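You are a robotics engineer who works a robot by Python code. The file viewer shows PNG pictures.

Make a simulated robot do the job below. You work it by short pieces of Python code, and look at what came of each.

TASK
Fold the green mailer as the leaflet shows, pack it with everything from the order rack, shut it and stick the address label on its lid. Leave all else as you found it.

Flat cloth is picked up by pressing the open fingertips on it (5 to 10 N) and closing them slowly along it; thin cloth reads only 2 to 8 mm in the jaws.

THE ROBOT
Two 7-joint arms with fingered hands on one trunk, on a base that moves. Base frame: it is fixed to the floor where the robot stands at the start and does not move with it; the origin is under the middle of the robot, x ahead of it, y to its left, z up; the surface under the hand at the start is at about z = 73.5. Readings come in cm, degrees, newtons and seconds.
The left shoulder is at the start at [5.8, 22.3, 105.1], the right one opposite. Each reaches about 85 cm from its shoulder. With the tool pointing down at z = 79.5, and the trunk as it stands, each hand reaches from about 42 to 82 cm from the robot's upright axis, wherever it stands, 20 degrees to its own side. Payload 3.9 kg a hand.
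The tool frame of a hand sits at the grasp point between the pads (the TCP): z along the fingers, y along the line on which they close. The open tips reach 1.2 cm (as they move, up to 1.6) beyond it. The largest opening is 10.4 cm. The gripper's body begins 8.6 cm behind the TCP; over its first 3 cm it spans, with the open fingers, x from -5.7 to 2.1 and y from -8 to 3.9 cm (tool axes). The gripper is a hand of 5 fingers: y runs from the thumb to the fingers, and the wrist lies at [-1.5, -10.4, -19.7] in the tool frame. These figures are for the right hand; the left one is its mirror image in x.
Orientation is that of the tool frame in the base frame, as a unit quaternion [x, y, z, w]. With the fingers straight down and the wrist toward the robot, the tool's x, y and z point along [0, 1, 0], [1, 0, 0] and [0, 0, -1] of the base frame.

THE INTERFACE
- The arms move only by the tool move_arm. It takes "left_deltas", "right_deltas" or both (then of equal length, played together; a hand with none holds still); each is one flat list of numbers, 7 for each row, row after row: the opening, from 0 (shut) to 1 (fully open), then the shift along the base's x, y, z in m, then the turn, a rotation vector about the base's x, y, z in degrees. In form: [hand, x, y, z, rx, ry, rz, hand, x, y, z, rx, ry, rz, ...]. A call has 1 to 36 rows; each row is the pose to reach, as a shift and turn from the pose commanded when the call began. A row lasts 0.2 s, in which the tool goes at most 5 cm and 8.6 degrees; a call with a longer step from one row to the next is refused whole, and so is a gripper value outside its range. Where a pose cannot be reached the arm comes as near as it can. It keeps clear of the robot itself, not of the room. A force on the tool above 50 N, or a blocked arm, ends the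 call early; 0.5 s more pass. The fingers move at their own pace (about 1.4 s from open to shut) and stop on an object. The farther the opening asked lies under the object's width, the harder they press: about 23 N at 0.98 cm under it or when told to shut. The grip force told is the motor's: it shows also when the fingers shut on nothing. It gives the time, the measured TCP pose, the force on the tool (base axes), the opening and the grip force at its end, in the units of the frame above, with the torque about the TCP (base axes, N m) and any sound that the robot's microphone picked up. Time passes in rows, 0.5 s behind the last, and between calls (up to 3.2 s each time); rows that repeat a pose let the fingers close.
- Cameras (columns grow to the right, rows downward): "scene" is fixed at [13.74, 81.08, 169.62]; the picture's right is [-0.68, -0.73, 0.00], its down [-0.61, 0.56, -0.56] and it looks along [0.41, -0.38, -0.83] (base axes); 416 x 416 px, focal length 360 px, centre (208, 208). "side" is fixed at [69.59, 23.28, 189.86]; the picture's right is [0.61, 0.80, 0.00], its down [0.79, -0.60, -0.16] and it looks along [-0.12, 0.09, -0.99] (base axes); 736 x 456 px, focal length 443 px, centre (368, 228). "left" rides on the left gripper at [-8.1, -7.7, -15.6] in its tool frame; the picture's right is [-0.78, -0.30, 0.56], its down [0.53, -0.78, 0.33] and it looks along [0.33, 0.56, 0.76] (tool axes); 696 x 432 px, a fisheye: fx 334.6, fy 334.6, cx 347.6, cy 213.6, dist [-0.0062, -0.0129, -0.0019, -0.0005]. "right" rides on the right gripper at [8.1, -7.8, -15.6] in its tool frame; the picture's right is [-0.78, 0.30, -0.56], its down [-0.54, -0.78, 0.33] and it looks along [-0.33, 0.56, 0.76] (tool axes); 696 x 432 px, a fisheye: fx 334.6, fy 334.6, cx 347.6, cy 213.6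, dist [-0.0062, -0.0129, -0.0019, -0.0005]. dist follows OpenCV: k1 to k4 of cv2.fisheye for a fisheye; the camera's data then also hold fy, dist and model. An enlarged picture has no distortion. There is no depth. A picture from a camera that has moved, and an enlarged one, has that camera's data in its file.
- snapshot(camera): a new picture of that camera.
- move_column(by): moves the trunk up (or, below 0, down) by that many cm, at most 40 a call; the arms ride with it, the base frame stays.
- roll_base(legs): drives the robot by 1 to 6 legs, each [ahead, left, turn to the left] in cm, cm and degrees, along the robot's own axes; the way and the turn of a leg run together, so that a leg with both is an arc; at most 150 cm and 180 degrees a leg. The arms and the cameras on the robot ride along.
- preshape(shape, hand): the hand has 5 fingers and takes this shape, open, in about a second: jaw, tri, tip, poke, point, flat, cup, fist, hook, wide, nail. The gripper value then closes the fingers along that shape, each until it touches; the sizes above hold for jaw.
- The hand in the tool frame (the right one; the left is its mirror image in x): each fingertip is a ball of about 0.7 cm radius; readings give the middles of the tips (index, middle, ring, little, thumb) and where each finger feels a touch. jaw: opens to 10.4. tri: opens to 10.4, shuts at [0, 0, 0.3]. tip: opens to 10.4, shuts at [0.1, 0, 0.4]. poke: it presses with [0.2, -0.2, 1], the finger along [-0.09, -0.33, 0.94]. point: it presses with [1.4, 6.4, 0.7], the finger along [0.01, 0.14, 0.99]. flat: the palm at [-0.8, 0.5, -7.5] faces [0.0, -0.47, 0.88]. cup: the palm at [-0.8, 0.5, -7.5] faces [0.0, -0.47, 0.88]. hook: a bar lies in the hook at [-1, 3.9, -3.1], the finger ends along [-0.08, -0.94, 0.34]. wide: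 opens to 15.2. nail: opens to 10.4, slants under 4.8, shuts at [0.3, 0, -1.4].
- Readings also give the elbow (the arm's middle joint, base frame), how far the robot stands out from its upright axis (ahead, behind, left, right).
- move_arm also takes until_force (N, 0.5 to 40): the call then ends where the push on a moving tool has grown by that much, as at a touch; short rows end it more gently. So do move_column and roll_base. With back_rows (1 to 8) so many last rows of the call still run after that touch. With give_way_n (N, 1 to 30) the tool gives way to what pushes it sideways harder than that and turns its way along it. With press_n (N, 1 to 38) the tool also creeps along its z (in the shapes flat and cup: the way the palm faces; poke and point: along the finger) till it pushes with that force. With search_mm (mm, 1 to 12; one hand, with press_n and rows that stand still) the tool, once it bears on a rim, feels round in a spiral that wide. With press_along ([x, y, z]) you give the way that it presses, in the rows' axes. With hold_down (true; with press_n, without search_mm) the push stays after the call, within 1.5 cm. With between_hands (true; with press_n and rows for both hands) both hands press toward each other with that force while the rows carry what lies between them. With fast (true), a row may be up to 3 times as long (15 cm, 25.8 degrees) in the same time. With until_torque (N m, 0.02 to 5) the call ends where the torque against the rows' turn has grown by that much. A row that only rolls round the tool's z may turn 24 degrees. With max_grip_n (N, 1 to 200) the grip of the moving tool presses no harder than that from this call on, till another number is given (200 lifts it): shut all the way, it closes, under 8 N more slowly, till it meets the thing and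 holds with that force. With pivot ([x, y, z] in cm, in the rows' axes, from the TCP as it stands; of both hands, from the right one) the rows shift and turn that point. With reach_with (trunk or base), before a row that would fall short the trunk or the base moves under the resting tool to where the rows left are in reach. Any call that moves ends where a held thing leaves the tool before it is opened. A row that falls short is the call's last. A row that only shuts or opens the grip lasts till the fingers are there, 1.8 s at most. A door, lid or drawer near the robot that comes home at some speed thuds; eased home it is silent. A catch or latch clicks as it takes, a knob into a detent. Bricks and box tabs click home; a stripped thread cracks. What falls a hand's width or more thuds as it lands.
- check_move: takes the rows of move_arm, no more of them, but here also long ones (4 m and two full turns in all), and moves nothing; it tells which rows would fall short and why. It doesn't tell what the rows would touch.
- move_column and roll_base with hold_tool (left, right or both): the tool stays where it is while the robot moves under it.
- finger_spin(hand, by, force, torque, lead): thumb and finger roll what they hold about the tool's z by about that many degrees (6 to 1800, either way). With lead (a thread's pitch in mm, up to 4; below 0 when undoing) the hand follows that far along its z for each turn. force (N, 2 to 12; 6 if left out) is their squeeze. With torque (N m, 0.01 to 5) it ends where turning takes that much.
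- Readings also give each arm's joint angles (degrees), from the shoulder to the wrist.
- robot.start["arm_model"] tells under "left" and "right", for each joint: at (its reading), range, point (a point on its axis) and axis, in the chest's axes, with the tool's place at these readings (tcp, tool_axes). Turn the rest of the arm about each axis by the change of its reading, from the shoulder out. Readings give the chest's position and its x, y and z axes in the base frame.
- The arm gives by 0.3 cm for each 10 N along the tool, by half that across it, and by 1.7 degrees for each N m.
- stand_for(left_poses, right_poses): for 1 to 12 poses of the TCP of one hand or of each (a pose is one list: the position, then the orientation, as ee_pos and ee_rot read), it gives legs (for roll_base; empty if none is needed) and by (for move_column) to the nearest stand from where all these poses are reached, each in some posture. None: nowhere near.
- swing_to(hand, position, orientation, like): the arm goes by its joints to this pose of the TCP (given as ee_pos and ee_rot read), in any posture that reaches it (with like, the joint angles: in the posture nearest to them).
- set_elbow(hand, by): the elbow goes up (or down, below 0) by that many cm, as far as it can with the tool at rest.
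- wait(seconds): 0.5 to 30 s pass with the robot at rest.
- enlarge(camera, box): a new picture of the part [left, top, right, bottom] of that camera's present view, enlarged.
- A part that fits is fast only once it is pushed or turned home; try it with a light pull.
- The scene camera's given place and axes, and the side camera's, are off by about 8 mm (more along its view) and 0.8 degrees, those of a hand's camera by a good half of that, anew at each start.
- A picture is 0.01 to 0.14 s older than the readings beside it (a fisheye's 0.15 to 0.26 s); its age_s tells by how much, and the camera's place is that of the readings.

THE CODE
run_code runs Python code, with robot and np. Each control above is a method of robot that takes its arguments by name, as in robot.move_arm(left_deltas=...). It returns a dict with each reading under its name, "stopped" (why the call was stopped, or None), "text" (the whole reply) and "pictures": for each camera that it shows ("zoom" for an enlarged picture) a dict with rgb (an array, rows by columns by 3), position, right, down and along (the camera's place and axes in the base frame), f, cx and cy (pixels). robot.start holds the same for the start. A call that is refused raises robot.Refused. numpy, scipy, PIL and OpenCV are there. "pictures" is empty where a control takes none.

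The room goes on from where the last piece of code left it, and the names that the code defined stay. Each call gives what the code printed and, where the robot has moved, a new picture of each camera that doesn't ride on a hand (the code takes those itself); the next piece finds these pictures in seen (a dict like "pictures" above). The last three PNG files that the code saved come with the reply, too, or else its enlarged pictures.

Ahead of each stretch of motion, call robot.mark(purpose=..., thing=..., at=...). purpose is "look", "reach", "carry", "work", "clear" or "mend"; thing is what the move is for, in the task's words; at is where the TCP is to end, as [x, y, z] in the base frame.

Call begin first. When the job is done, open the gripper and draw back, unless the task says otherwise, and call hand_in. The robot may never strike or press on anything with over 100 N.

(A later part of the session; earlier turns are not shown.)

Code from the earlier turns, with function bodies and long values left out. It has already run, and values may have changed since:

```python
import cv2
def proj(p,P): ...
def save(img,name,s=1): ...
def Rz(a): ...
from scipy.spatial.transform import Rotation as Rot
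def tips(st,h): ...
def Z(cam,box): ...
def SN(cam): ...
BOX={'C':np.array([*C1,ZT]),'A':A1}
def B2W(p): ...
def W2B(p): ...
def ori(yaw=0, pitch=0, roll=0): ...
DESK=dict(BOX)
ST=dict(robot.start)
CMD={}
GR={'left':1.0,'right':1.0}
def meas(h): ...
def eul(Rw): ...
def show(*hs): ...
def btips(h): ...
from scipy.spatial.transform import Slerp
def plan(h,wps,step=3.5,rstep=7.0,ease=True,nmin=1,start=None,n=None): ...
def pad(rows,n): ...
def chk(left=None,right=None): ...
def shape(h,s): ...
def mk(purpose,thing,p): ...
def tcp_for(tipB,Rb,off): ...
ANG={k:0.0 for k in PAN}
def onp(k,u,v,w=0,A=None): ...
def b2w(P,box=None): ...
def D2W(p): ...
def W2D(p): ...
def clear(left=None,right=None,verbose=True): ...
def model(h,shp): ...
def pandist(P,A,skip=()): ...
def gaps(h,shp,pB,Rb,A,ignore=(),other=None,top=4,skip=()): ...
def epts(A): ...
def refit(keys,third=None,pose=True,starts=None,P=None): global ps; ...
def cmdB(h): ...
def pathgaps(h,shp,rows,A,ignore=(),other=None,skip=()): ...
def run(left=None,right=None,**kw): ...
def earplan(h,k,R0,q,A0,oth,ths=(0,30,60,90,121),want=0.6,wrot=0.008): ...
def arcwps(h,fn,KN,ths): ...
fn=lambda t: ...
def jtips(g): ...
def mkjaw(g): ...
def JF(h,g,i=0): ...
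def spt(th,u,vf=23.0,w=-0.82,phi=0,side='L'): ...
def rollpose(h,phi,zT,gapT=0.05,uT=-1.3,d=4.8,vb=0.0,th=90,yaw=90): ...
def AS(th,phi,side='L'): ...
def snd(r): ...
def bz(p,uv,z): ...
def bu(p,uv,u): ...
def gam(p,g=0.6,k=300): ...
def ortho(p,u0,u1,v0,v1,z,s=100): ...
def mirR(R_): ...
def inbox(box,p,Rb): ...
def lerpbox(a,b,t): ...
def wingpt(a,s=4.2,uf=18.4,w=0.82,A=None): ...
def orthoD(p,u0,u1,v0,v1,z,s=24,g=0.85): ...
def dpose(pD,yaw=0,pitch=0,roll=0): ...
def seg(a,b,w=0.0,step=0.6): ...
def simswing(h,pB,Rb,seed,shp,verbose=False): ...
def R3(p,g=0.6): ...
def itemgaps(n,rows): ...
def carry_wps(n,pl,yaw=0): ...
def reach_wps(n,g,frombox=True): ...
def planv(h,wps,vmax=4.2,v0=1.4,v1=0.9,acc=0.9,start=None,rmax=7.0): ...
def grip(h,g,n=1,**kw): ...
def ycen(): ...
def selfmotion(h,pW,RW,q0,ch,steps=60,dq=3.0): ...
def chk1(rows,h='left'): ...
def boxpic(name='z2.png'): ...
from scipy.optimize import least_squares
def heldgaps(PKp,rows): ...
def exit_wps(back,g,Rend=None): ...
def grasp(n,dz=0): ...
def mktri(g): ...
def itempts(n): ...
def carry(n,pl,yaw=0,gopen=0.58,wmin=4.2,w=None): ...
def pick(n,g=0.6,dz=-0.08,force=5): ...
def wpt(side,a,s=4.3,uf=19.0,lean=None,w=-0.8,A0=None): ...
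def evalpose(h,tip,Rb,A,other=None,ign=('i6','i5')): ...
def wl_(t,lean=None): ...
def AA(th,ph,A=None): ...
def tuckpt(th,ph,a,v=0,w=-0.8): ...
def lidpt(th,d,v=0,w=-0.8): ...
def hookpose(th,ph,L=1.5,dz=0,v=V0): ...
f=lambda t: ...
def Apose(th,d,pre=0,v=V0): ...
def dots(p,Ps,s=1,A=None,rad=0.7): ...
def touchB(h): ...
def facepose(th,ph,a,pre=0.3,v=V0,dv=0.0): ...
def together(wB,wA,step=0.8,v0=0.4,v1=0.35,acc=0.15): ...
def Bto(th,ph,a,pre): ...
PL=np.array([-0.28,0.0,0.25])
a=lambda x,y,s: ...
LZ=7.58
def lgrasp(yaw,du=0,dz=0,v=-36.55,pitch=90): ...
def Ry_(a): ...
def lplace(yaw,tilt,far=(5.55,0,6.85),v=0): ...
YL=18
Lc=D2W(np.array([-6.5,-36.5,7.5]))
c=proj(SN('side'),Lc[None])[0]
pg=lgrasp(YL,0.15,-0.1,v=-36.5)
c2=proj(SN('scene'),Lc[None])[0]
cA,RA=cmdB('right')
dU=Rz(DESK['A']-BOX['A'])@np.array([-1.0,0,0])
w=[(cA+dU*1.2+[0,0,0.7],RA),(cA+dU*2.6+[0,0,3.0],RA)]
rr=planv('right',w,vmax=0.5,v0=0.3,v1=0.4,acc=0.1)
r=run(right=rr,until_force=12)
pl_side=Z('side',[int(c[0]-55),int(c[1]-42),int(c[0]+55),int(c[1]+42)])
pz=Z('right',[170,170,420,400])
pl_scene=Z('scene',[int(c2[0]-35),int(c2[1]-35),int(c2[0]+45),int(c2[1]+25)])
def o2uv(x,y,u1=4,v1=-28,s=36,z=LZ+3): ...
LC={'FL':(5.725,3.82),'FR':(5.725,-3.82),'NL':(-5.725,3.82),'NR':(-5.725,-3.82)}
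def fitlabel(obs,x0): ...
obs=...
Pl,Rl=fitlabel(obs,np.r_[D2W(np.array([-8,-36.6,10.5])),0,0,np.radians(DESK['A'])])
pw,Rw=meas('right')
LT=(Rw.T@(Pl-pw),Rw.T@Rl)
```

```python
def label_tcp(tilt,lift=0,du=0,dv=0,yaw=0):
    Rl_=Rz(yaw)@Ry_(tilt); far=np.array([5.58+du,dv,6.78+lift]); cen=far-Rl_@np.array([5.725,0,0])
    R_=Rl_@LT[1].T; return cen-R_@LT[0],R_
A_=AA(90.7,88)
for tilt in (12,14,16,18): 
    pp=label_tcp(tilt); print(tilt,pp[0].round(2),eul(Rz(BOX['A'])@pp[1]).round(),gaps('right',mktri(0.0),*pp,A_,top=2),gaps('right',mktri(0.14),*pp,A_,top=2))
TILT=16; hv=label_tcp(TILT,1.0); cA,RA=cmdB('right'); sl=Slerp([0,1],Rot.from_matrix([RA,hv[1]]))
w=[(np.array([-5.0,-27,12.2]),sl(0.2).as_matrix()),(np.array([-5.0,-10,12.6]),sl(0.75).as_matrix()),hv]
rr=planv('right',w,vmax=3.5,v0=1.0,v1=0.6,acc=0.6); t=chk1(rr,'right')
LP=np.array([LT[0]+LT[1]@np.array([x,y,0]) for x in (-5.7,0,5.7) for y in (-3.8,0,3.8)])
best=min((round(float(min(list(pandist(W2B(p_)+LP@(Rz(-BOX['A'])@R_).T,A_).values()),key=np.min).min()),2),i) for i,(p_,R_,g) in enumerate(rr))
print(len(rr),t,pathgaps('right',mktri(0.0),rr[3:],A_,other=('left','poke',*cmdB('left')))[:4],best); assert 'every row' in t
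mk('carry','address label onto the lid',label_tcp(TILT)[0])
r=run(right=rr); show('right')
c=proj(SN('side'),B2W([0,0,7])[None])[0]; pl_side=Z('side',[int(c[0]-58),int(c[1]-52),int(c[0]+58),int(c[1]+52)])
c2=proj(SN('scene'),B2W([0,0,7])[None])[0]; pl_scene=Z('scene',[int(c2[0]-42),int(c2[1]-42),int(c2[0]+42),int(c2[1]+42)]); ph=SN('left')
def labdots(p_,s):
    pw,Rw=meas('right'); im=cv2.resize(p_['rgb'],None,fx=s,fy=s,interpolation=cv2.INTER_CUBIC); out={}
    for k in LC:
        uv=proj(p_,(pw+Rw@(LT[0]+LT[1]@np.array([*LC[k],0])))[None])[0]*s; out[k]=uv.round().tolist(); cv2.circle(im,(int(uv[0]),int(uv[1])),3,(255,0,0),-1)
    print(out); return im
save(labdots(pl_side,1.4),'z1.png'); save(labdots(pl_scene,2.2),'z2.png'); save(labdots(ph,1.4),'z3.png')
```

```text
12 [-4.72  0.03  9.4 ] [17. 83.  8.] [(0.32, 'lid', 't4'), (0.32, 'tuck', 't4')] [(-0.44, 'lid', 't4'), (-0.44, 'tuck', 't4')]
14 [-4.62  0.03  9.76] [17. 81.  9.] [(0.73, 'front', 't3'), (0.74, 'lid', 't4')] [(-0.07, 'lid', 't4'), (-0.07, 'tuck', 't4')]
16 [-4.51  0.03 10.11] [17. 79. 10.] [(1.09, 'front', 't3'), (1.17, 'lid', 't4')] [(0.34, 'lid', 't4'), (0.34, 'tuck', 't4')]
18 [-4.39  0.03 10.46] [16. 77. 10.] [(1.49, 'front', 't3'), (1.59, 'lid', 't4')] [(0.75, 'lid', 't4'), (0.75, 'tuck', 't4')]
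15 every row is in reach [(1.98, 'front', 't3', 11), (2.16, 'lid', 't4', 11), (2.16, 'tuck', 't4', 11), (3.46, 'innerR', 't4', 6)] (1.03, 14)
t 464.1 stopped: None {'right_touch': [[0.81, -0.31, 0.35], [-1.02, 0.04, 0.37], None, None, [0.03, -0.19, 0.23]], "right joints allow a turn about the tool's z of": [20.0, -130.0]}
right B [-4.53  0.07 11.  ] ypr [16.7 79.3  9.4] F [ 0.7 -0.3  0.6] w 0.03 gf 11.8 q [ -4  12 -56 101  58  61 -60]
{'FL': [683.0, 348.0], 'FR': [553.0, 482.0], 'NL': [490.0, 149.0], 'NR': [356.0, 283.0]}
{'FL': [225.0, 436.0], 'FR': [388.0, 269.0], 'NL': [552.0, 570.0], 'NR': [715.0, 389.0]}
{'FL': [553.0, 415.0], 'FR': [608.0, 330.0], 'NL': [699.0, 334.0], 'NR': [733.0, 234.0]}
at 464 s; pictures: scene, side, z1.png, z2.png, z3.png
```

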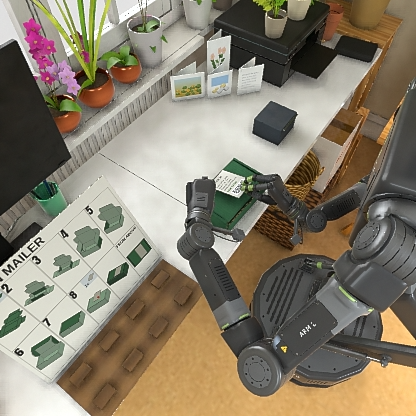

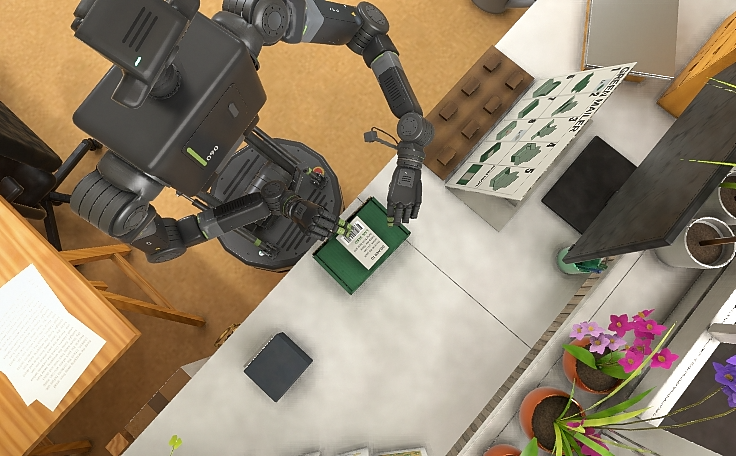

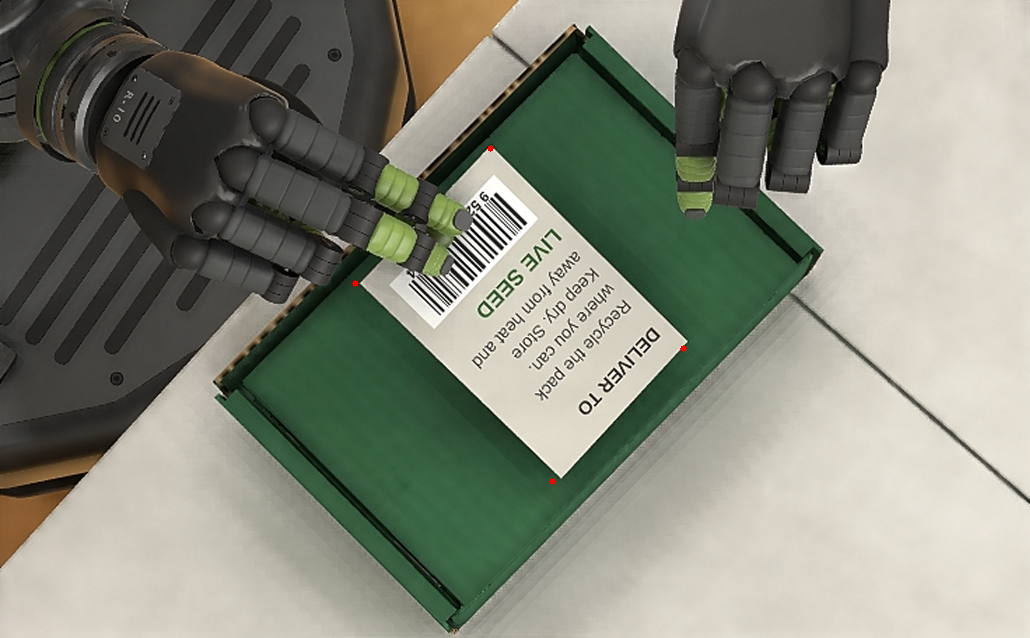

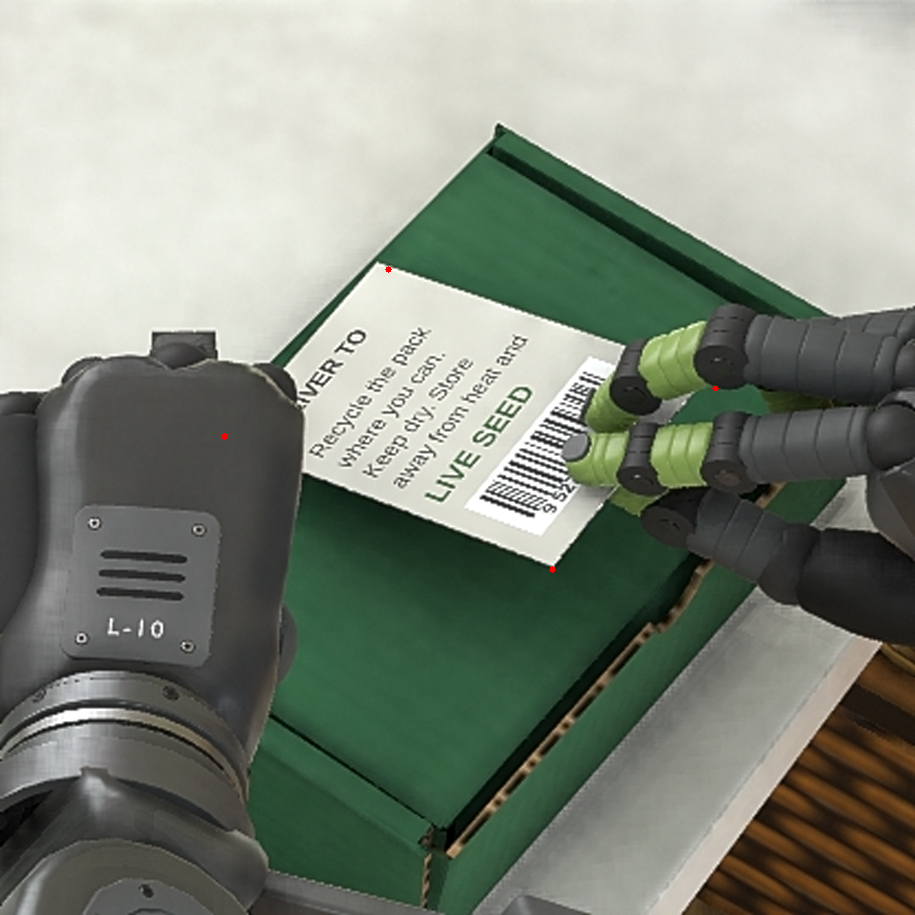

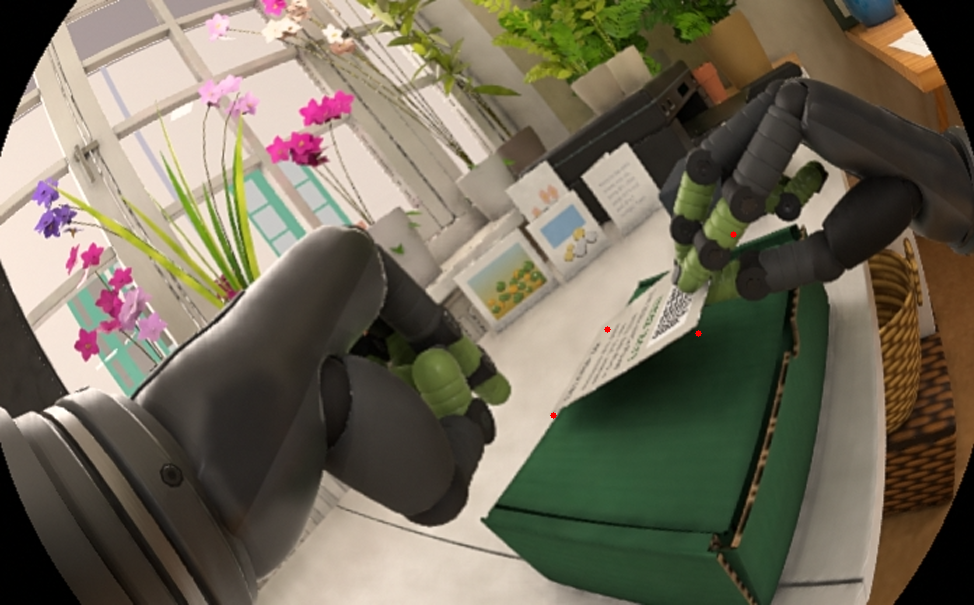

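```python
obs=[(pl_side,'FL',a(688,342,1.4),1),(pl_side,'FR',a(560,479,1.4),1),(pl_side,'NL',a(492,147,1.4),1),(pl_side,'NR',a(359,283,1.4),0.4),(pl_scene,'FR',a(379,262,2.2),1),(pl_scene,'NL',a(553,567,2.2),1)]
pw,Rw=meas('right'); Pl,Rl=fitlabel(obs,np.r_[pw+Rw@LT[0],Rot.from_matrix(Rw@LT[1]).as_rotvec()])
print(W2B(Pl).round(2),Rot.from_matrix(Rz(-BOX['A'])@Rl).as_euler('ZYX',degrees=True).round(1),{k:W2B(Pl+Rl@np.array([*LC[k],0])).round(2).tolist() for k in LC})
LT=(Rw.T@(Pl-pw),Rw.T@Rl)
TILT=15; pp=label_tcp(TILT,-0.05); print(pp[0].round(2),eul(Rz(BOX['A'])@pp[1]).round(1),gaps('right',mktri(0.0),*pp,A_,top=2),gaps('right',mktri(0.1),*pp,A_,top=2))
RPn=ori(-56,40,0); pin=np.array([4.4,0.8,6.76+0.32+0.7])
print(gaps('left','poke',tcp_for(pin,RPn,PL),RPn,A_,('i6','i5','i4'),('right',mktri(0.0),*pp),4))
n_,C_,R_r=model('left','poke'); Q=tcp_for(pin,RPn,PL)+C_@RPn.T; cen=pp[0]+pp[1]@LT[0]; Ql=(Q-cen)@(pp[1]@LT[1]); dd=np.linalg.norm(np.c_[np.maximum(0,np.abs(Ql[:,0])-5.73),np.maximum(0,np.abs(Ql[:,1])-3.82),Ql[:,2]],axis=1)-R_r; print(sorted(zip(dd.round(2).tolist(),n_))[:5])
```

```text
res [-0.01  0.03  0.    0.01 -0.05 -0.04 -0.   -0.   -0.02  0.01 -0.03 -0.  ]
[0.13 0.22 9.59] [ 1.  15.8 -1.6] {'FL': [5.53, 4.14, 7.92], 'FR': [5.73, -3.49, 8.13], 'NL': [-5.48, 3.94, 11.04], 'NR': [-5.28, -3.69, 11.25]}
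[-4.63 -0.07  9.56] [15.4 80.5 10.7] [(0.59, 'lid', 't4'), (0.59, 'tuck', 't4')] [(-0.0, 'lid', 't4'), (-0.0, 'tuck', 't4')]
[(1.29, 'lid', 't2'), (2.98, 'wingL', 't2'), (3.32, 'innerL', 't2'), (3.32, 'spineL', 't2')]
[(0.01, 'i6'), (0.25, 't4'), (0.53, 't3'), (0.73, 'i5'), (1.38, 't5')]
at 464 s; pictures: none, as the robot has not moved
```

```python
TILT=16.5; pp=label_tcp(TILT,-0.05)
RPn=ori(-68,37,0); pin=np.array([4.3,0.6,6.76+0.38+0.7]); pP=tcp_for(pin,RPn,PL)
Q=pP+C_@RPn.T; cen=pp[0]+pp[1]@LT[0]; Ql=(Q-cen)@(pp[1]@LT[1]); dd=np.linalg.norm(np.c_[np.maximum(0,np.abs(Ql[:,0])-5.73),np.maximum(0,np.abs(Ql[:,1])-3.82),Ql[:,2]],axis=1)-R_r; print(sorted(zip(dd.round(2).tolist(),n_))[:3],gaps('left','poke',pP-[0,0,0.5],RPn,A_,('i6','i5','i4'),('right',mktri(0.0),*pp),3))
rr=plan('right',[pp],n=4)
rl=planv('left',[(pP+[-0.2,0.8,2.4],RPn),(pP+[0,0,0.8],RPn),(pP+[0,0,-0.45],RPn)],vmax=2.5,v0=1.0,v1=0.3,acc=0.45)
t=chk(rl,rr); assert 'every row' in t; clear(rl,rr)
mk('work','stick the address label on the lid',pP)
r=run(rl,rr); show(); snd(r); print(btips('left')[0].round(2),touchB('left'))
def pics():
    global pl_side,pl_scene
    pl_side=Z('side',[int(c[0]-58),int(c[1]-52),int(c[0]+58),int(c[1]+52)]); pl_scene=Z('scene',[int(c2[0]-42),int(c2[1]-42),int(c2[0]+42),int(c2[1]+42)])
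    save(pl_side['rgb'],'z1.png',1.4); save(pl_scene['rgb'],'z2.png',2.2); save(SN('left')['rgb'],'z3.png',1.4)
pics()
```

```text
[(-0.01, 'i6'), (0.55, 't4'), (0.72, 'i5')] [(1.19, 'lid', 't2'), (2.56, 'wingL', 't2'), (2.88, 'innerL', 't2')]
check: every row is in reach
left fingertips at the last pose, as now bent (base frame): [[61.7, 30.8, 81.0], [60.9, 34.3, 84.7], [61.9, 35.7, 85.1], [62.7, 36.7, 85.5], [59.8, 33.1, 84.2]]
right fingertips at the last pose, as now bent (base frame): [[52.9, 29.8, 83.5], [53.7, 28.2, 83.5], [47.8, 23.9, 83.7], [47.8, 22.7, 83.3], [53.0, 29.0, 82.6]]
left end q [ 35.  27. -42.  89. 101. -48. -66.] elbow D [-35.  33.  15.] ikerr 0.0
right end q [ -3.  10. -56.  98.  58.  64. -58.] elbow D [-45. -32.   8.] ikerr 0.0
near: {} arms (12.0, 8, 8, 5)
t 466.6 stopped: None {'left_touch': [[-0.3, -0.22, 0.73], None, None, None, None], 'right_touch': [[0.8, -0.26, 0.27], [-1.0, -0.14, 0.28], None, None, [-0.02, -0.32, 0.32]], "left joints allow a turn about the tool's z of": [140.0, -20.0], "right joints allow a turn about the tool's z of": [20.0, -120.0]}
left B [4.53 0.97 7.82] ypr [-68.   37.   -0.2] F [-0.8  0.4  5.1] w 0.0 gf 0.0 q [ 36  29 -45  90 104 -46 -66]
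right B [-4.59 -0.18  9.67] ypr [15.4 79.3 11.1] F [ 1.3 -0.1 -0.8] w 0.03 gf 12.0 q [ -4  11 -56  98  58  64 -58]
SOUND []
[4.48 0.65 7.65] [array([4.35, 0.62, 7.11]), None, None, None, None]
at 467 s; pictures: scene, side, z1.png, z2.png, z3.png
```

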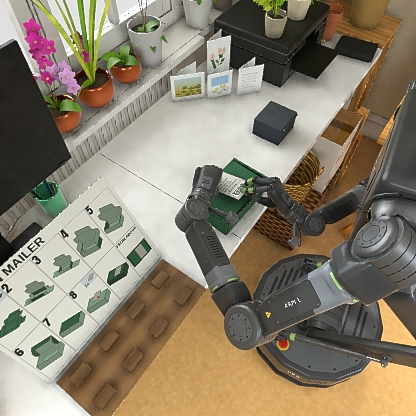

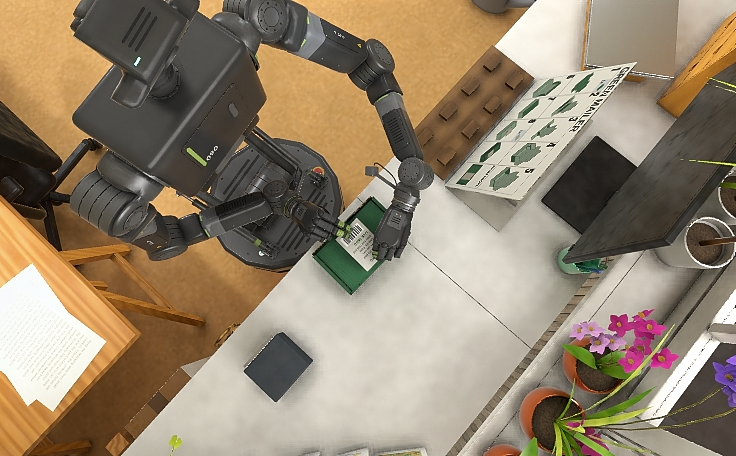

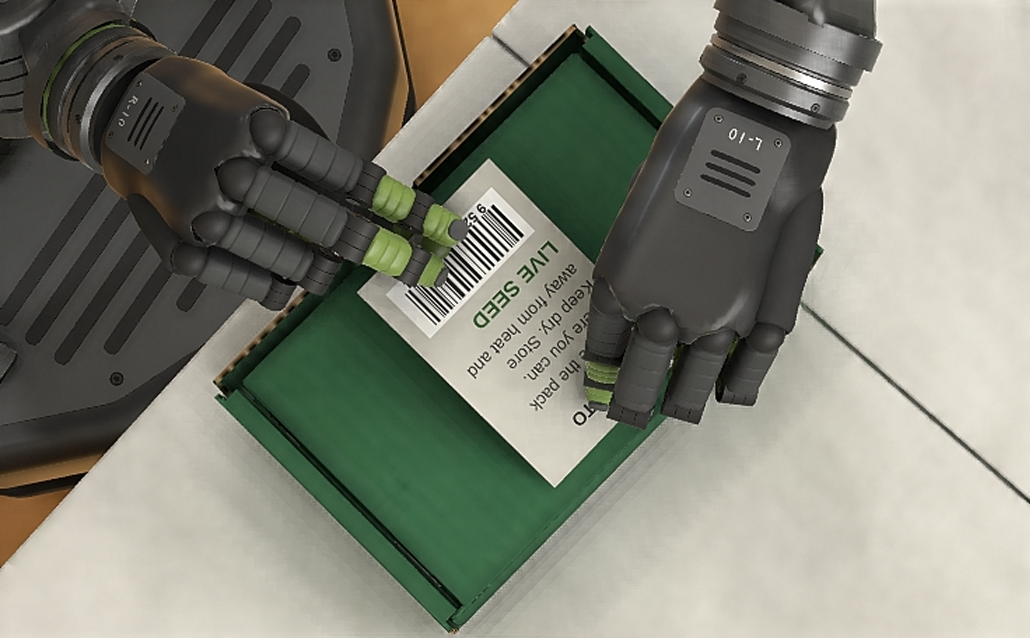

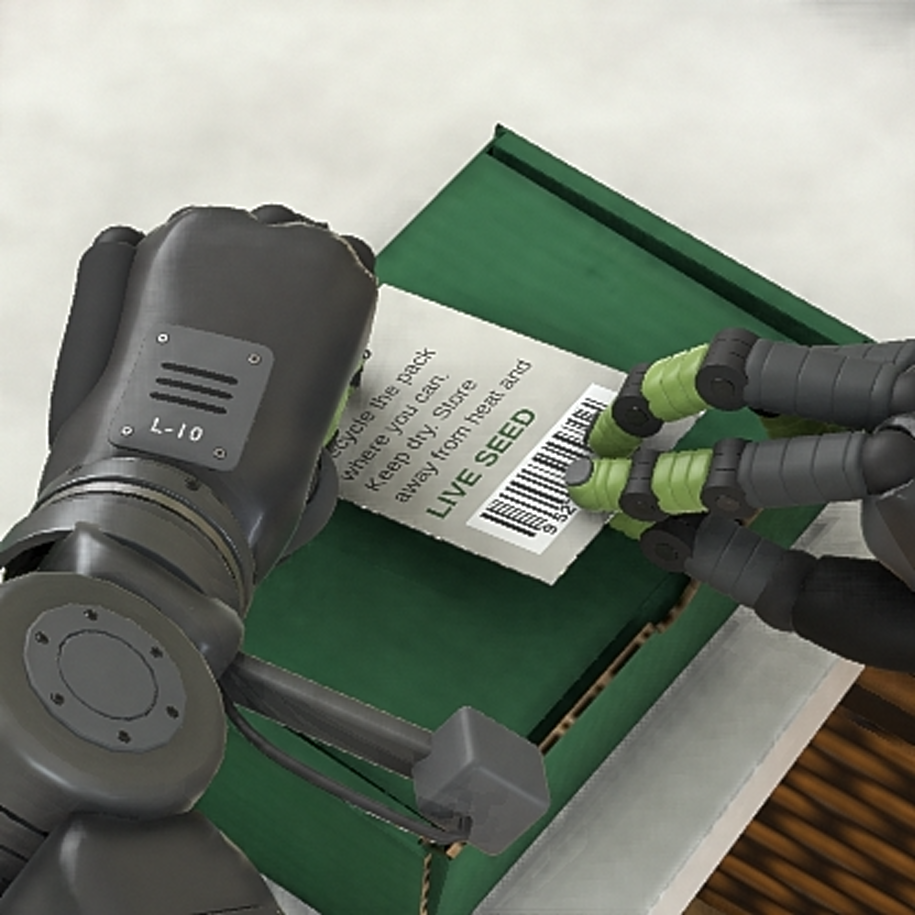

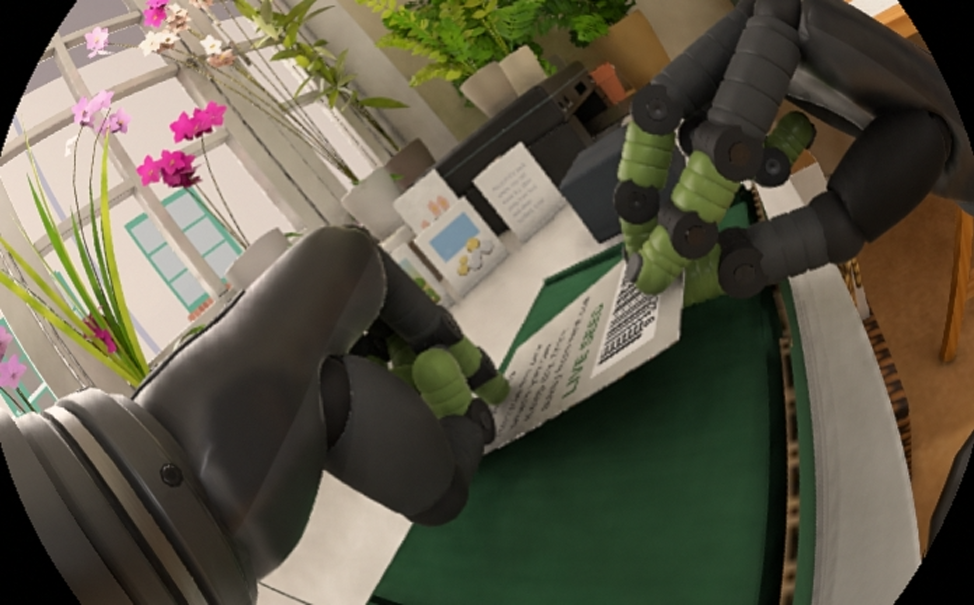

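```python
cA,RA=cmdB('right'); cB,Rb=cmdB('left')
mk('clear','address label',cA+[-5,-1,0.8])
r=grip('right',0.12); show('right'); print(ST['right_fingertips'])
rr=planv('right',[(cA+[-2.6,0,0.1],RA),(cA+[-5.0,-1.0,0.8],RA)],vmax=1.2,v0=0.5,v1=0.6,acc=0.2); print(len(rr),pathgaps('right',mktri(0.12),rr,A_)[:3]); assert 'every row' in chk1(rr,'right')
rl=[(*CMD['left'],GR['left'])]*(len(rr)-3)+plan('left',[(cB+[0,0,-0.7],Rb)],n=3)
r=run(rl,rr); show(); snd(r); print(btips('left')[0].round(2),touchB('left')); pics()
```

```text
t 468.2 stopped: None {'left_mean force': [-0.41, -0.15, 3.89], 'left_touch': [[-0.21, -0.34, 0.7], None, None, None, None], 'right_mean force': [0.44, -0.11, -0.66], 'right_touch': [None, None, None, None, [0.17, -1.12, 0.3]], "right joints allow a turn about the tool's z of": [20.0, -120.0]}
right B [-4.49 -0.19  9.97] ypr [15.3 79.2 11.1] F [ 1.  -0.5  0.3] w 1.73 gf 0.0 q [ -4  11 -56  98  58  64 -58]
[[0.95, 1.31, 0.37], [-0.92, 1.31, 0.38], [-2.52, -0.57, -5.69], [-3.67, -0.85, -6.43], [-0.01, -1.93, 0.26]]
7 [(0.43, 'lid', 't4', 0), (0.43, 'tuck', 't4', 0), (0.48, 'front', 't4', 0)]
t 470.9 stopped: None {'left_touch': [[-0.19, 0.23, 0.92], None, None, None, None], "left joints allow a turn about the tool's z of": [140.0, -20.0], "right joints allow a turn about the tool's z of": [0.0, -100.0]}
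left B [4.32 0.98 7.31] ypr [-68.1  37.3  -0.1] F [-2.4  1.6  8.5] w 0.0 gf 0.0 q [ 36  29 -44  89 104 -46 -67]
right B [-9.51 -1.1  10.59] ypr [15.1 79.4 10.9] F [-0.1 -0.8  0.3] w 1.31 gf 0.0 q [ -9  13 -59 103  54  67 -60]
SOUND []
[4.22 0.56 7.24] [array([4.42, 0.23, 6.72]), None, None, None, None]
at 471 s; pictures: scene, side, z1.png, z2.png, z3.png
```

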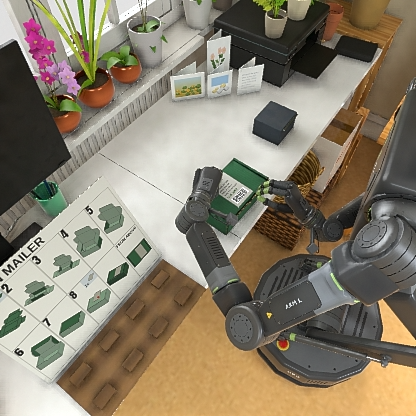

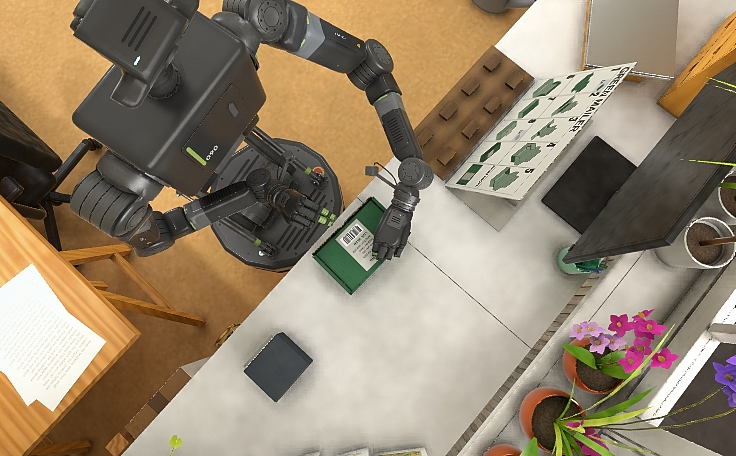

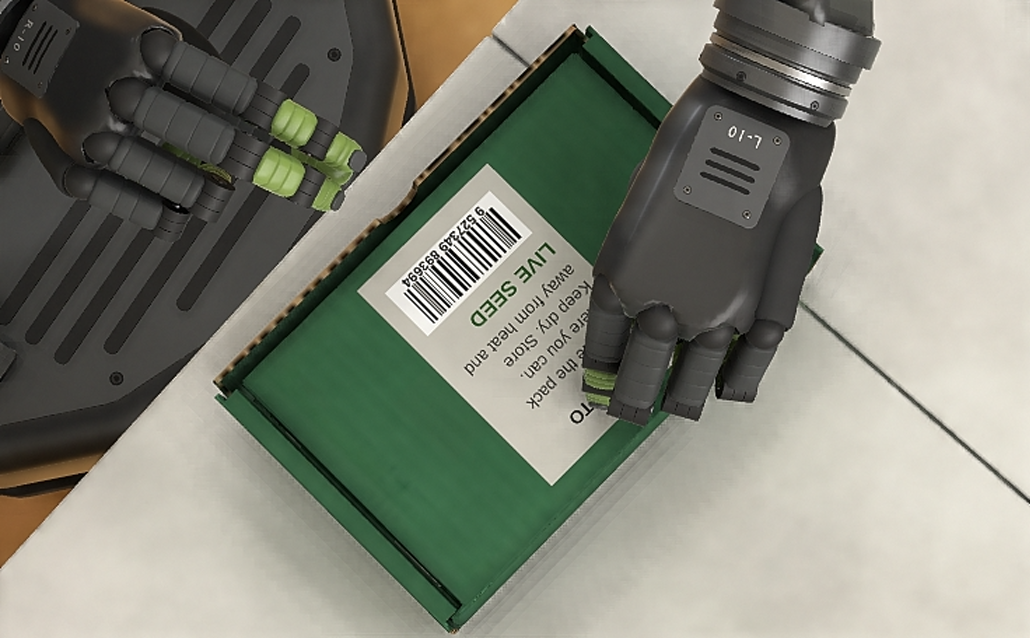

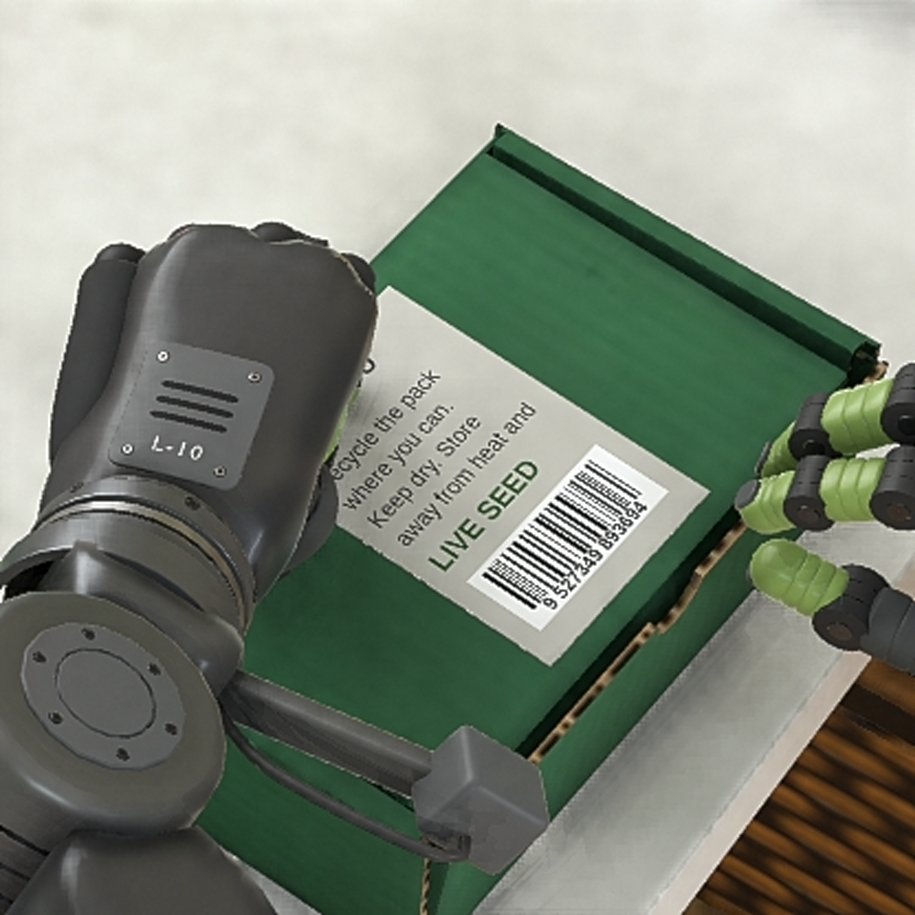

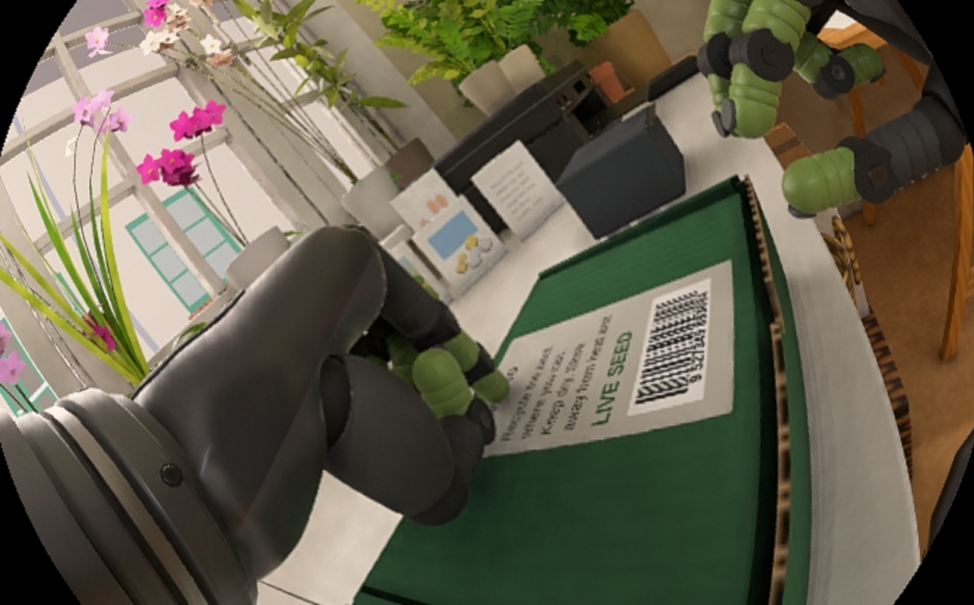

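```python
cB,Rb=cmdB('left'); cA,RA=cmdB('right')
def zc(u): return 7.08+0.039*u
def press_wps(u,v,Rb,d=0.68):
    c,_=cmdB('left'); p=tcp_for([u,v,zc(u)],Rb,PL)
    return [(c+[0,0,1.5],_),((c+p)/2+[0,0,1.9],Rb),(p+[0,0,0.9],Rb),(p-[0,0,d],Rb)]
RPn=ori(-66,37,0); w=press_wps(-0.1,0,RPn); rl=planv('left',w,vmax=1.6,v0=0.7,v1=0.4,acc=0.5)
RF=ori(18,66,0); TT=np.array([0,0,0.35])
wr=[(cA+[-0.6,-1.2,-2.5],ori(17,72,5),0.04),(tcp_for([-8.9,-3.2,5.2],RF,TT),RF,0.02)]
rr=planv('right',wr,vmax=1.6,v0=0.6,v1=0.5,acc=0.4)
pF=(tcp_for([-7.05,-3.2,5.2],RF,TT),RF)
r2=planv('right',[pF],vmax=0.5,v0=0.4,v1=0.25,acc=0.1,start=rr[-1])
print(len(rl),len(rr),len(r2),pathgaps('right',mktri(0.04),rr,A_)[:3],gaps('right',mktri(0.02),*pF,A_,('i6','m6','t6','i5','m5','t5'),('left','poke',*w[-1]),4))
n=max(len(rl),len(rr)); rrr=pad(rr,n)+r2; t=chk(rl,rrr); assert 'every row' in t
mk('work','press the address label down; square the front wall',w[-1][0])
r=run(rl,rrr); show(); snd(r); print(btips('left')[0].round(2),btips('right')[[0,1,4]].round(2))
refit(['lid','front']); print(ANG['front'],ANG['lid'])
```

```text
8 7 5 [(0.13, 'front', 'm6', 6), (0.81, 'tuck', 'm6', 6), (0.9, 'lid', 'm6', 6)] [(0.43, 'front', 'i4'), (0.63, 'lid', 'm4'), (0.63, 'tuck', 'm4'), (2.61, 'earFR', 'l3')]
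check: every row is in reach
left fingertips at the last pose, as now bent (base frame): [[57.4, 29.5, 80.0], [56.5, 33.0, 83.7], [57.5, 34.5, 84.1], [58.3, 35.5, 84.6], [55.5, 31.9, 83.3]]
right fingertips at the last pose, as now bent (base frame): [[50.9, 26.5, 79.9], [51.7, 24.9, 79.9], [46.9, 20.8, 80.4], [46.8, 19.4, 80.6], [50.2, 25.3, 77.4]]
t 474.1 stopped: None {'left_touch': [[-0.14, 0.1, 0.79], None, None, None, None], 'right_touch': [None, [-1.32, 1.14, 0.81], None, None, None], "left joints allow a turn about the tool's z of": [170.0, -20.0], "right joints allow a turn about the tool's z of": [20.0, -50.0]}
left B [0.13 0.38 7.04] ypr [-65.8  37.4   0.4] F [3.6 2.2 8.3] w 0.0 gf 0.0 q [ 29  34 -45 100  99 -40 -61]
right B [-7.78 -3.32  5.46] ypr [17.8 66.5 -0.1] F [-7.  -2.8  1.1] w 0.24 gf 0.0 q [-12  19 -54 108  66  53 -71]
SOUND []
[ 0.16 -0.12  6.91] [[-7.36 -2.26  6.04]
 [-7.06 -4.04  5.81]
 [-7.86 -3.35  4.41]]
efit 0.097 box in desk frame [-6.58 -0.59  0.  ] -1.8 {'lid': 89, 'front': 90}
90.0615634776378 88.81981389788304
at 474 s; pictures: scene, side, z1.png, z2.png
```

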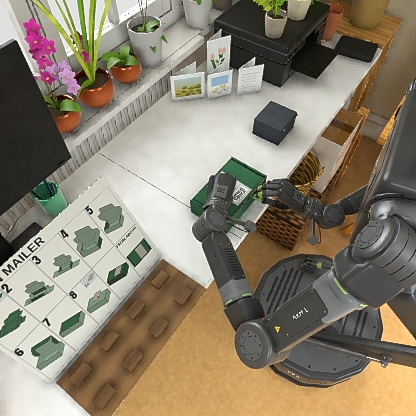

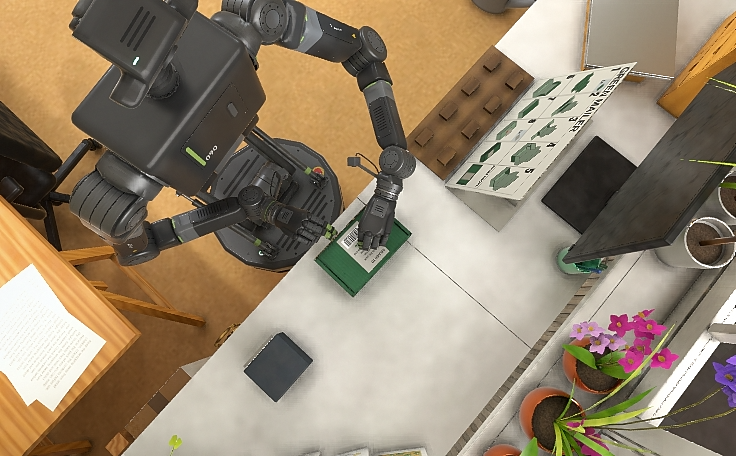

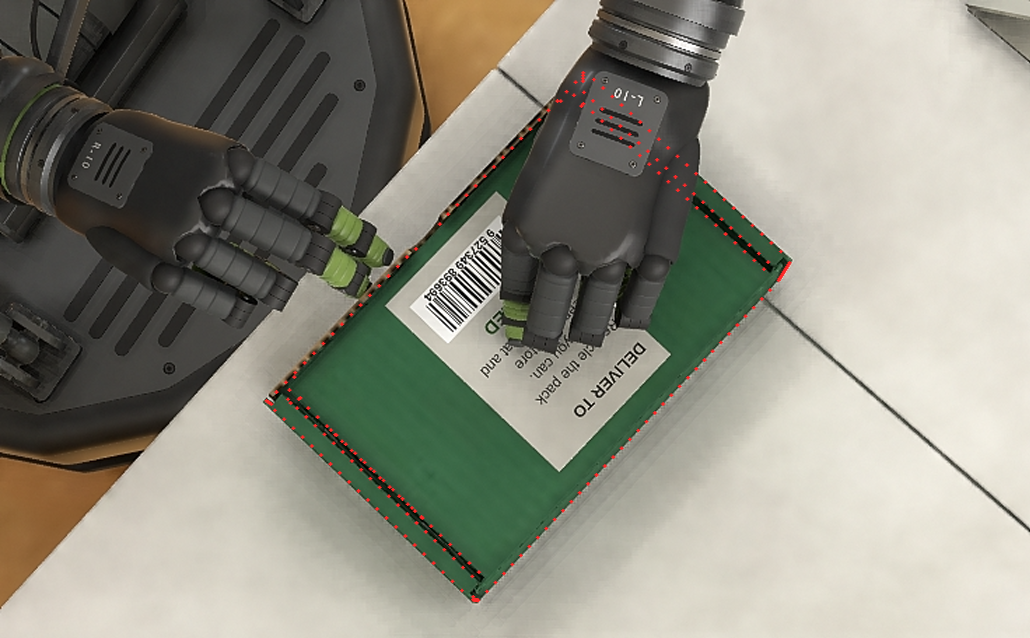

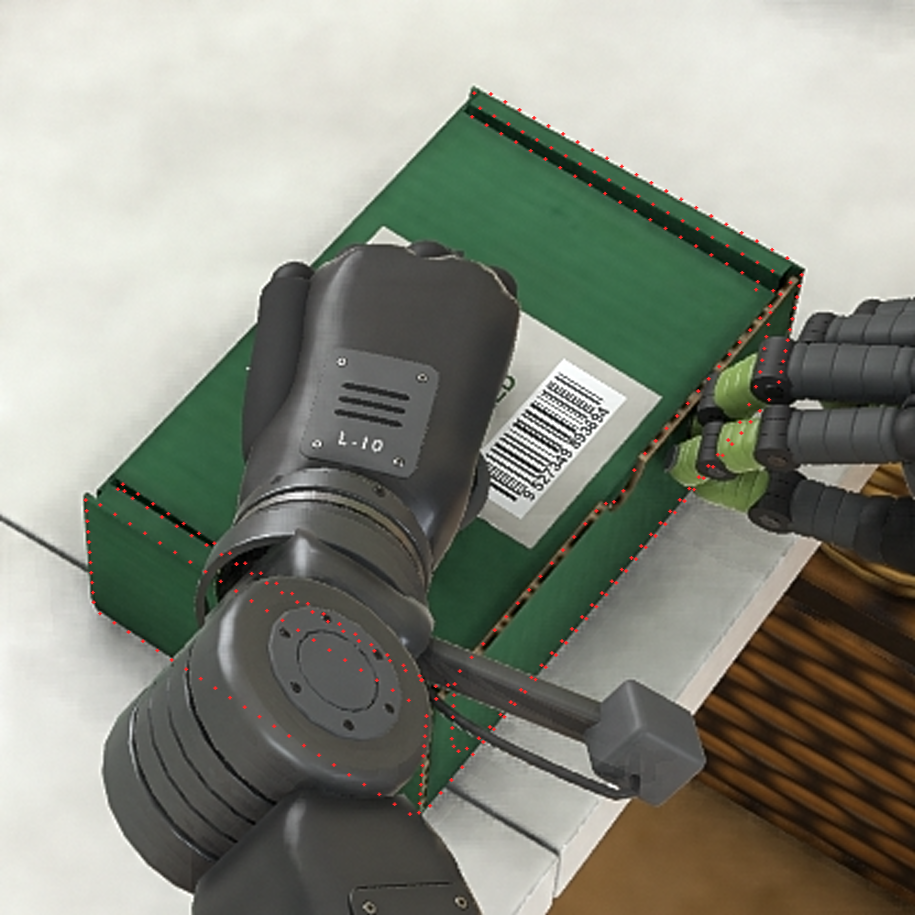

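```python
cB,Rb=cmdB('left'); cA,RA=cmdB('right'); A_=AA(91,88)
wr=[(cA+[-1.6,-0.2,0.2],RA,0.05),(np.array([-11.0,-9.0,10.0]),ori(32,62,0),0.3),(np.array([-7.5,-19.0,17.0]),ori(60,48,0),1.0)]
rr=planv('right',wr,vmax=3.2,v0=0.4,acc=0.5)
print(len(rr),chk1(rr,'right'),[gaps('right',mktri(round(g,1)),W2B(p_),Rz(-BOX['A'])@R_,A_,top=1)[0] for p_,R_,g in rr[2::2]])
rl=[(*CMD['left'],GR['left'])]*3; st=(*CMD['left'],GR['left']); prev=cB; ends=[]
for u,v in ((-4.0,2.3),(-4.0,-2.3),(3.8,-2.3),(3.8,2.3)):
    p=tcp_for([u,v,zc(u)],Rb,PL); w=[(prev+[0,0,1.5],Rb),((prev+p)/2+[0,0,1.9],Rb),(p+[0,0,0.8],Rb),(p-[0,0,0.62],Rb)]
    seg=planv('left',w,vmax=2.0,v0=0.8,v1=0.4,acc=0.6,start=st); seg+=[seg[-1]]*2; rl+=seg; st=seg[-1]; prev=w[-1][0]; ends.append(len(rl))
    print((u,v),len(seg),gaps('left','poke',p,Rb,A_,('i6','i5','i4'),None,2))
print(len(rl),chk1(rl)); clear(rl,rr)
mk('work','press the address label down',prev)
r=run(rl[:ends[1]],rr); show(); snd(r); print(btips('left')[0].round(2))
if not r['stopped']:
    r=run(rl[ends[1]:]); show('left'); snd(r); print(btips('left')[0].round(2))
```

```text
13 every row is in reach [(1.23, 'front', 'm6'), (3.02, 'front', 'm6'), (5.0, 'sideR', 't6'), (7.99, 'sideR', 't6'), (10.73, 'sideR', 't6'), (11.55, 'label', 't4')]
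(-4.0, 2.3) 9 [(0.8, 'front', 't2'), (0.96, 'lid', 't2')]
(-4.0, -2.3) 9 [(0.8, 'front', 't2'), (0.96, 'lid', 't2')]
(3.8, -2.3) 10 [(1.12, 'lid', 't2'), (2.99, 'back', 'r4')]
(3.8, 2.3) 9 [(1.12, 'lid', 't2'), (1.43, 'wingL', 't2')]
40 every row is in reach
left end q [ 31.  26. -37.  89.  99. -50. -67.] elbow D [-36.  32.  14.] ikerr 0.0
right end q [ -4.  93. -40. 135.  66.  30. -10.] elbow D [-37. -60.  41.] ikerr 0.0
near: {} arms (13.0, 0, 5, 5)
t 479.9 stopped: None {'left_mean force': [-0.38, 0.93, 8.78], 'left_touch': [[-0.15, -0.06, 0.83], None, None, None, None], 'right_mean force': [-0.12, 0.07, 0.0], "left joints allow a turn about the tool's z of": [270.0, -80.0], "right joints allow a turn about the tool's z of": [20.0, -40.0]}
left B [-3.49 -2.22  7.03] ypr [-67.   37.4   0.3] F [0.4 0.1 8.9] w 0.0 gf 0.0 q [ 27  35 -48 108  92 -35 -54]
right B [ -7.61 -18.87  16.99] ypr [60.  48.2  0.2] F [ 0.7  0.3 -0.1] w 10.25 gf 0.1 q [-12  95 -34 136  68  32 -13]
SOUND []
[-3.57 -2.59  6.9 ]
t 484.3 stopped: None {'left_mean force': [-1.71, 1.18, 9.11], 'left_touch': [[-0.3, 0.18, 0.86], None, None, None, None], 'right_mean force': [0.25, 0.05, -0.05], "left joints allow a turn about the tool's z of": [140.0, -20.0]}
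left B [3.85 2.64 7.39] ypr [-67.1  37.3   0.2] F [-3.4  3.3  9.7] w 0.0 gf 0.0 q [ 34  31 -43  91 104 -46 -67]
SOUND []
[3.93 2.01 7.29]
at 484 s; pictures: scene, side
```

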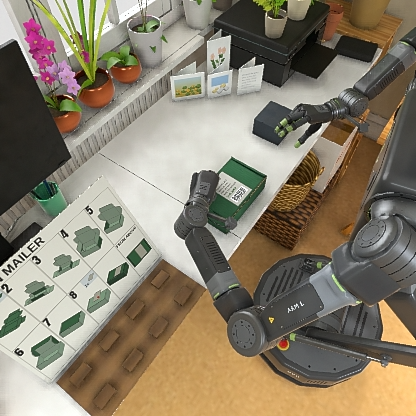

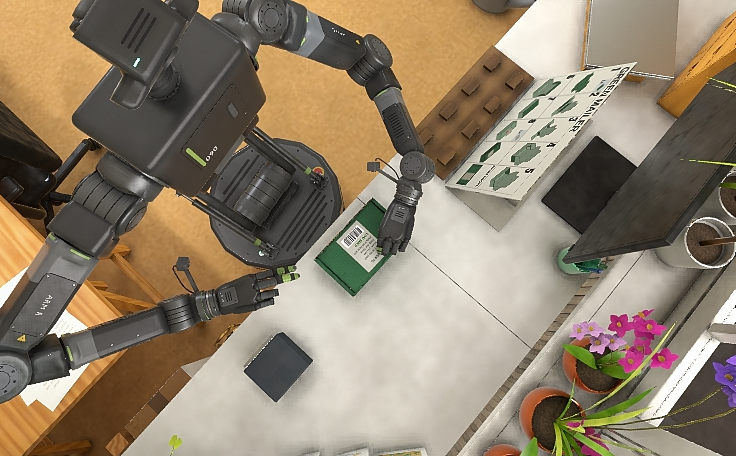

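```python
cB,Rb=cmdB('left')
wl=[(cB+[0,0,2.2],Rb),(cB+[-2.5,6,7.5],ori(-60,40,0)),(np.array([-6.0,21.0,18.5]),ori(-45,42,0))]
rl=planv('left',wl,vmax=3.6,v0=0.7,acc=0.8); t=chk1(rl); print(len(rl),t,pathgaps('left','poke',rl[2:],A_)[:3],gaps('left',mkjaw(1.0),*wl[-1],A_,top=2)); clear(rl,None); assert 'every row' in t
mk('clear','finished mailer',wl[-1][0])
r=run(rl); shape('left','jaw'); show()
refit(['lid','front','back']); print(ANG['front'],ANG['back'],ANG['lid'])
c=proj(SN('side'),B2W([0,0,7])[None])[0]; pl_side=Z('side',[int(c[0]-62),int(c[1]-56),int(c[0]+62),int(c[1]+56)])
s=36; U,V=np.meshgrid(np.arange(9,-9,-1/s),np.arange(13,-13,-1/s),indexing='ij'); P=b2w(np.stack([U.ravel(),V.ravel(),np.full(U.size,6.6)],1)); uv=proj(pl_side,P).reshape(*U.shape,2).astype(np.float32)-0.5
im=cv2.remap(pl_side['rgb'],uv[...,0],uv[...,1],cv2.INTER_CUBIC); save(im,'z1.png')
m=((im.min(-1)>140)&(np.abs(U)<6.3)&(np.abs(V)<8)).astype(np.uint8); m=cv2.morphologyEx(m,cv2.MORPH_CLOSE,np.ones((25,25),np.uint8)); (cx,cy),(w_,h_),ang=cv2.minAreaRect(max(cv2.findContours(m,0,1)[0],key=cv2.contourArea)); print('label centre u,v',round(9-cy/s,2),round(13-cx/s,2),'size',round(w_/s,2),round(h_/s,2),'angle',round(ang,1))
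c2=proj(SN('scene'),B2W([0,0,4])[None])[0]; save(Z('scene',[int(c2[0]-46),int(c2[1]-46),int(c2[0]+46),int(c2[1]+46)])['rgb'],'z2.png',2.2)
save(SN('right')['rgb'],'z3.png',1.4)
```

```text
11 every row is in reach [(3.27, 'lid', 'i6', 0), (4.15, 'back', 'i6', 0), (4.34, 'innerL', 't2', 0)] [(11.14, 'rack', 't6'), (13.7, 'desk', 't6')]
left end q [ -6.  61.   1. 121. 119. -33. -60.] elbow D [-54.  45.  24.] ikerr 0.0
right end q [ -9.  94. -36. 136.  67.  31. -12.] elbow D [-36. -60.  41.] ikerr 0.0
near: {} arms (30.2, 1, 5, 5)
left jaw [[-0.5, 5.71, 0.34], [1.02, 5.77, 0.47], [2.65, 5.14, 0.25], [4.35, 5.03, -1.48], [-0.05, -5.66, 0.2]] 9.78
t 487.9 stopped: None {}
left B [-6.03 21.   18.44] ypr [-44.9  41.7   0.2] F [1.1 1.3 0.7] w 9.78 gf 0.1 q [ -7  65  -2 122 124 -29 -64]
right B [ -7.61 -18.84  17.01] ypr [59.8 48.  -0. ] F [ 0.3  0.1 -0.2] w 10.25 gf 0.0 q [-12  95 -34 136  68  32 -12]
efit 0.06 box in desk frame [-6.65 -0.55  0.  ] -1.3 {'lid': 88, 'front': 90, 'back': 94}
89.88714082295547 93.60110698719222 87.7645251107749
label centre u,v -0.1 -0.01 size 7.64 11.42 angle -0.0
at 488 s; pictures: scene, side, z1.png, z2.png, z3.png
```

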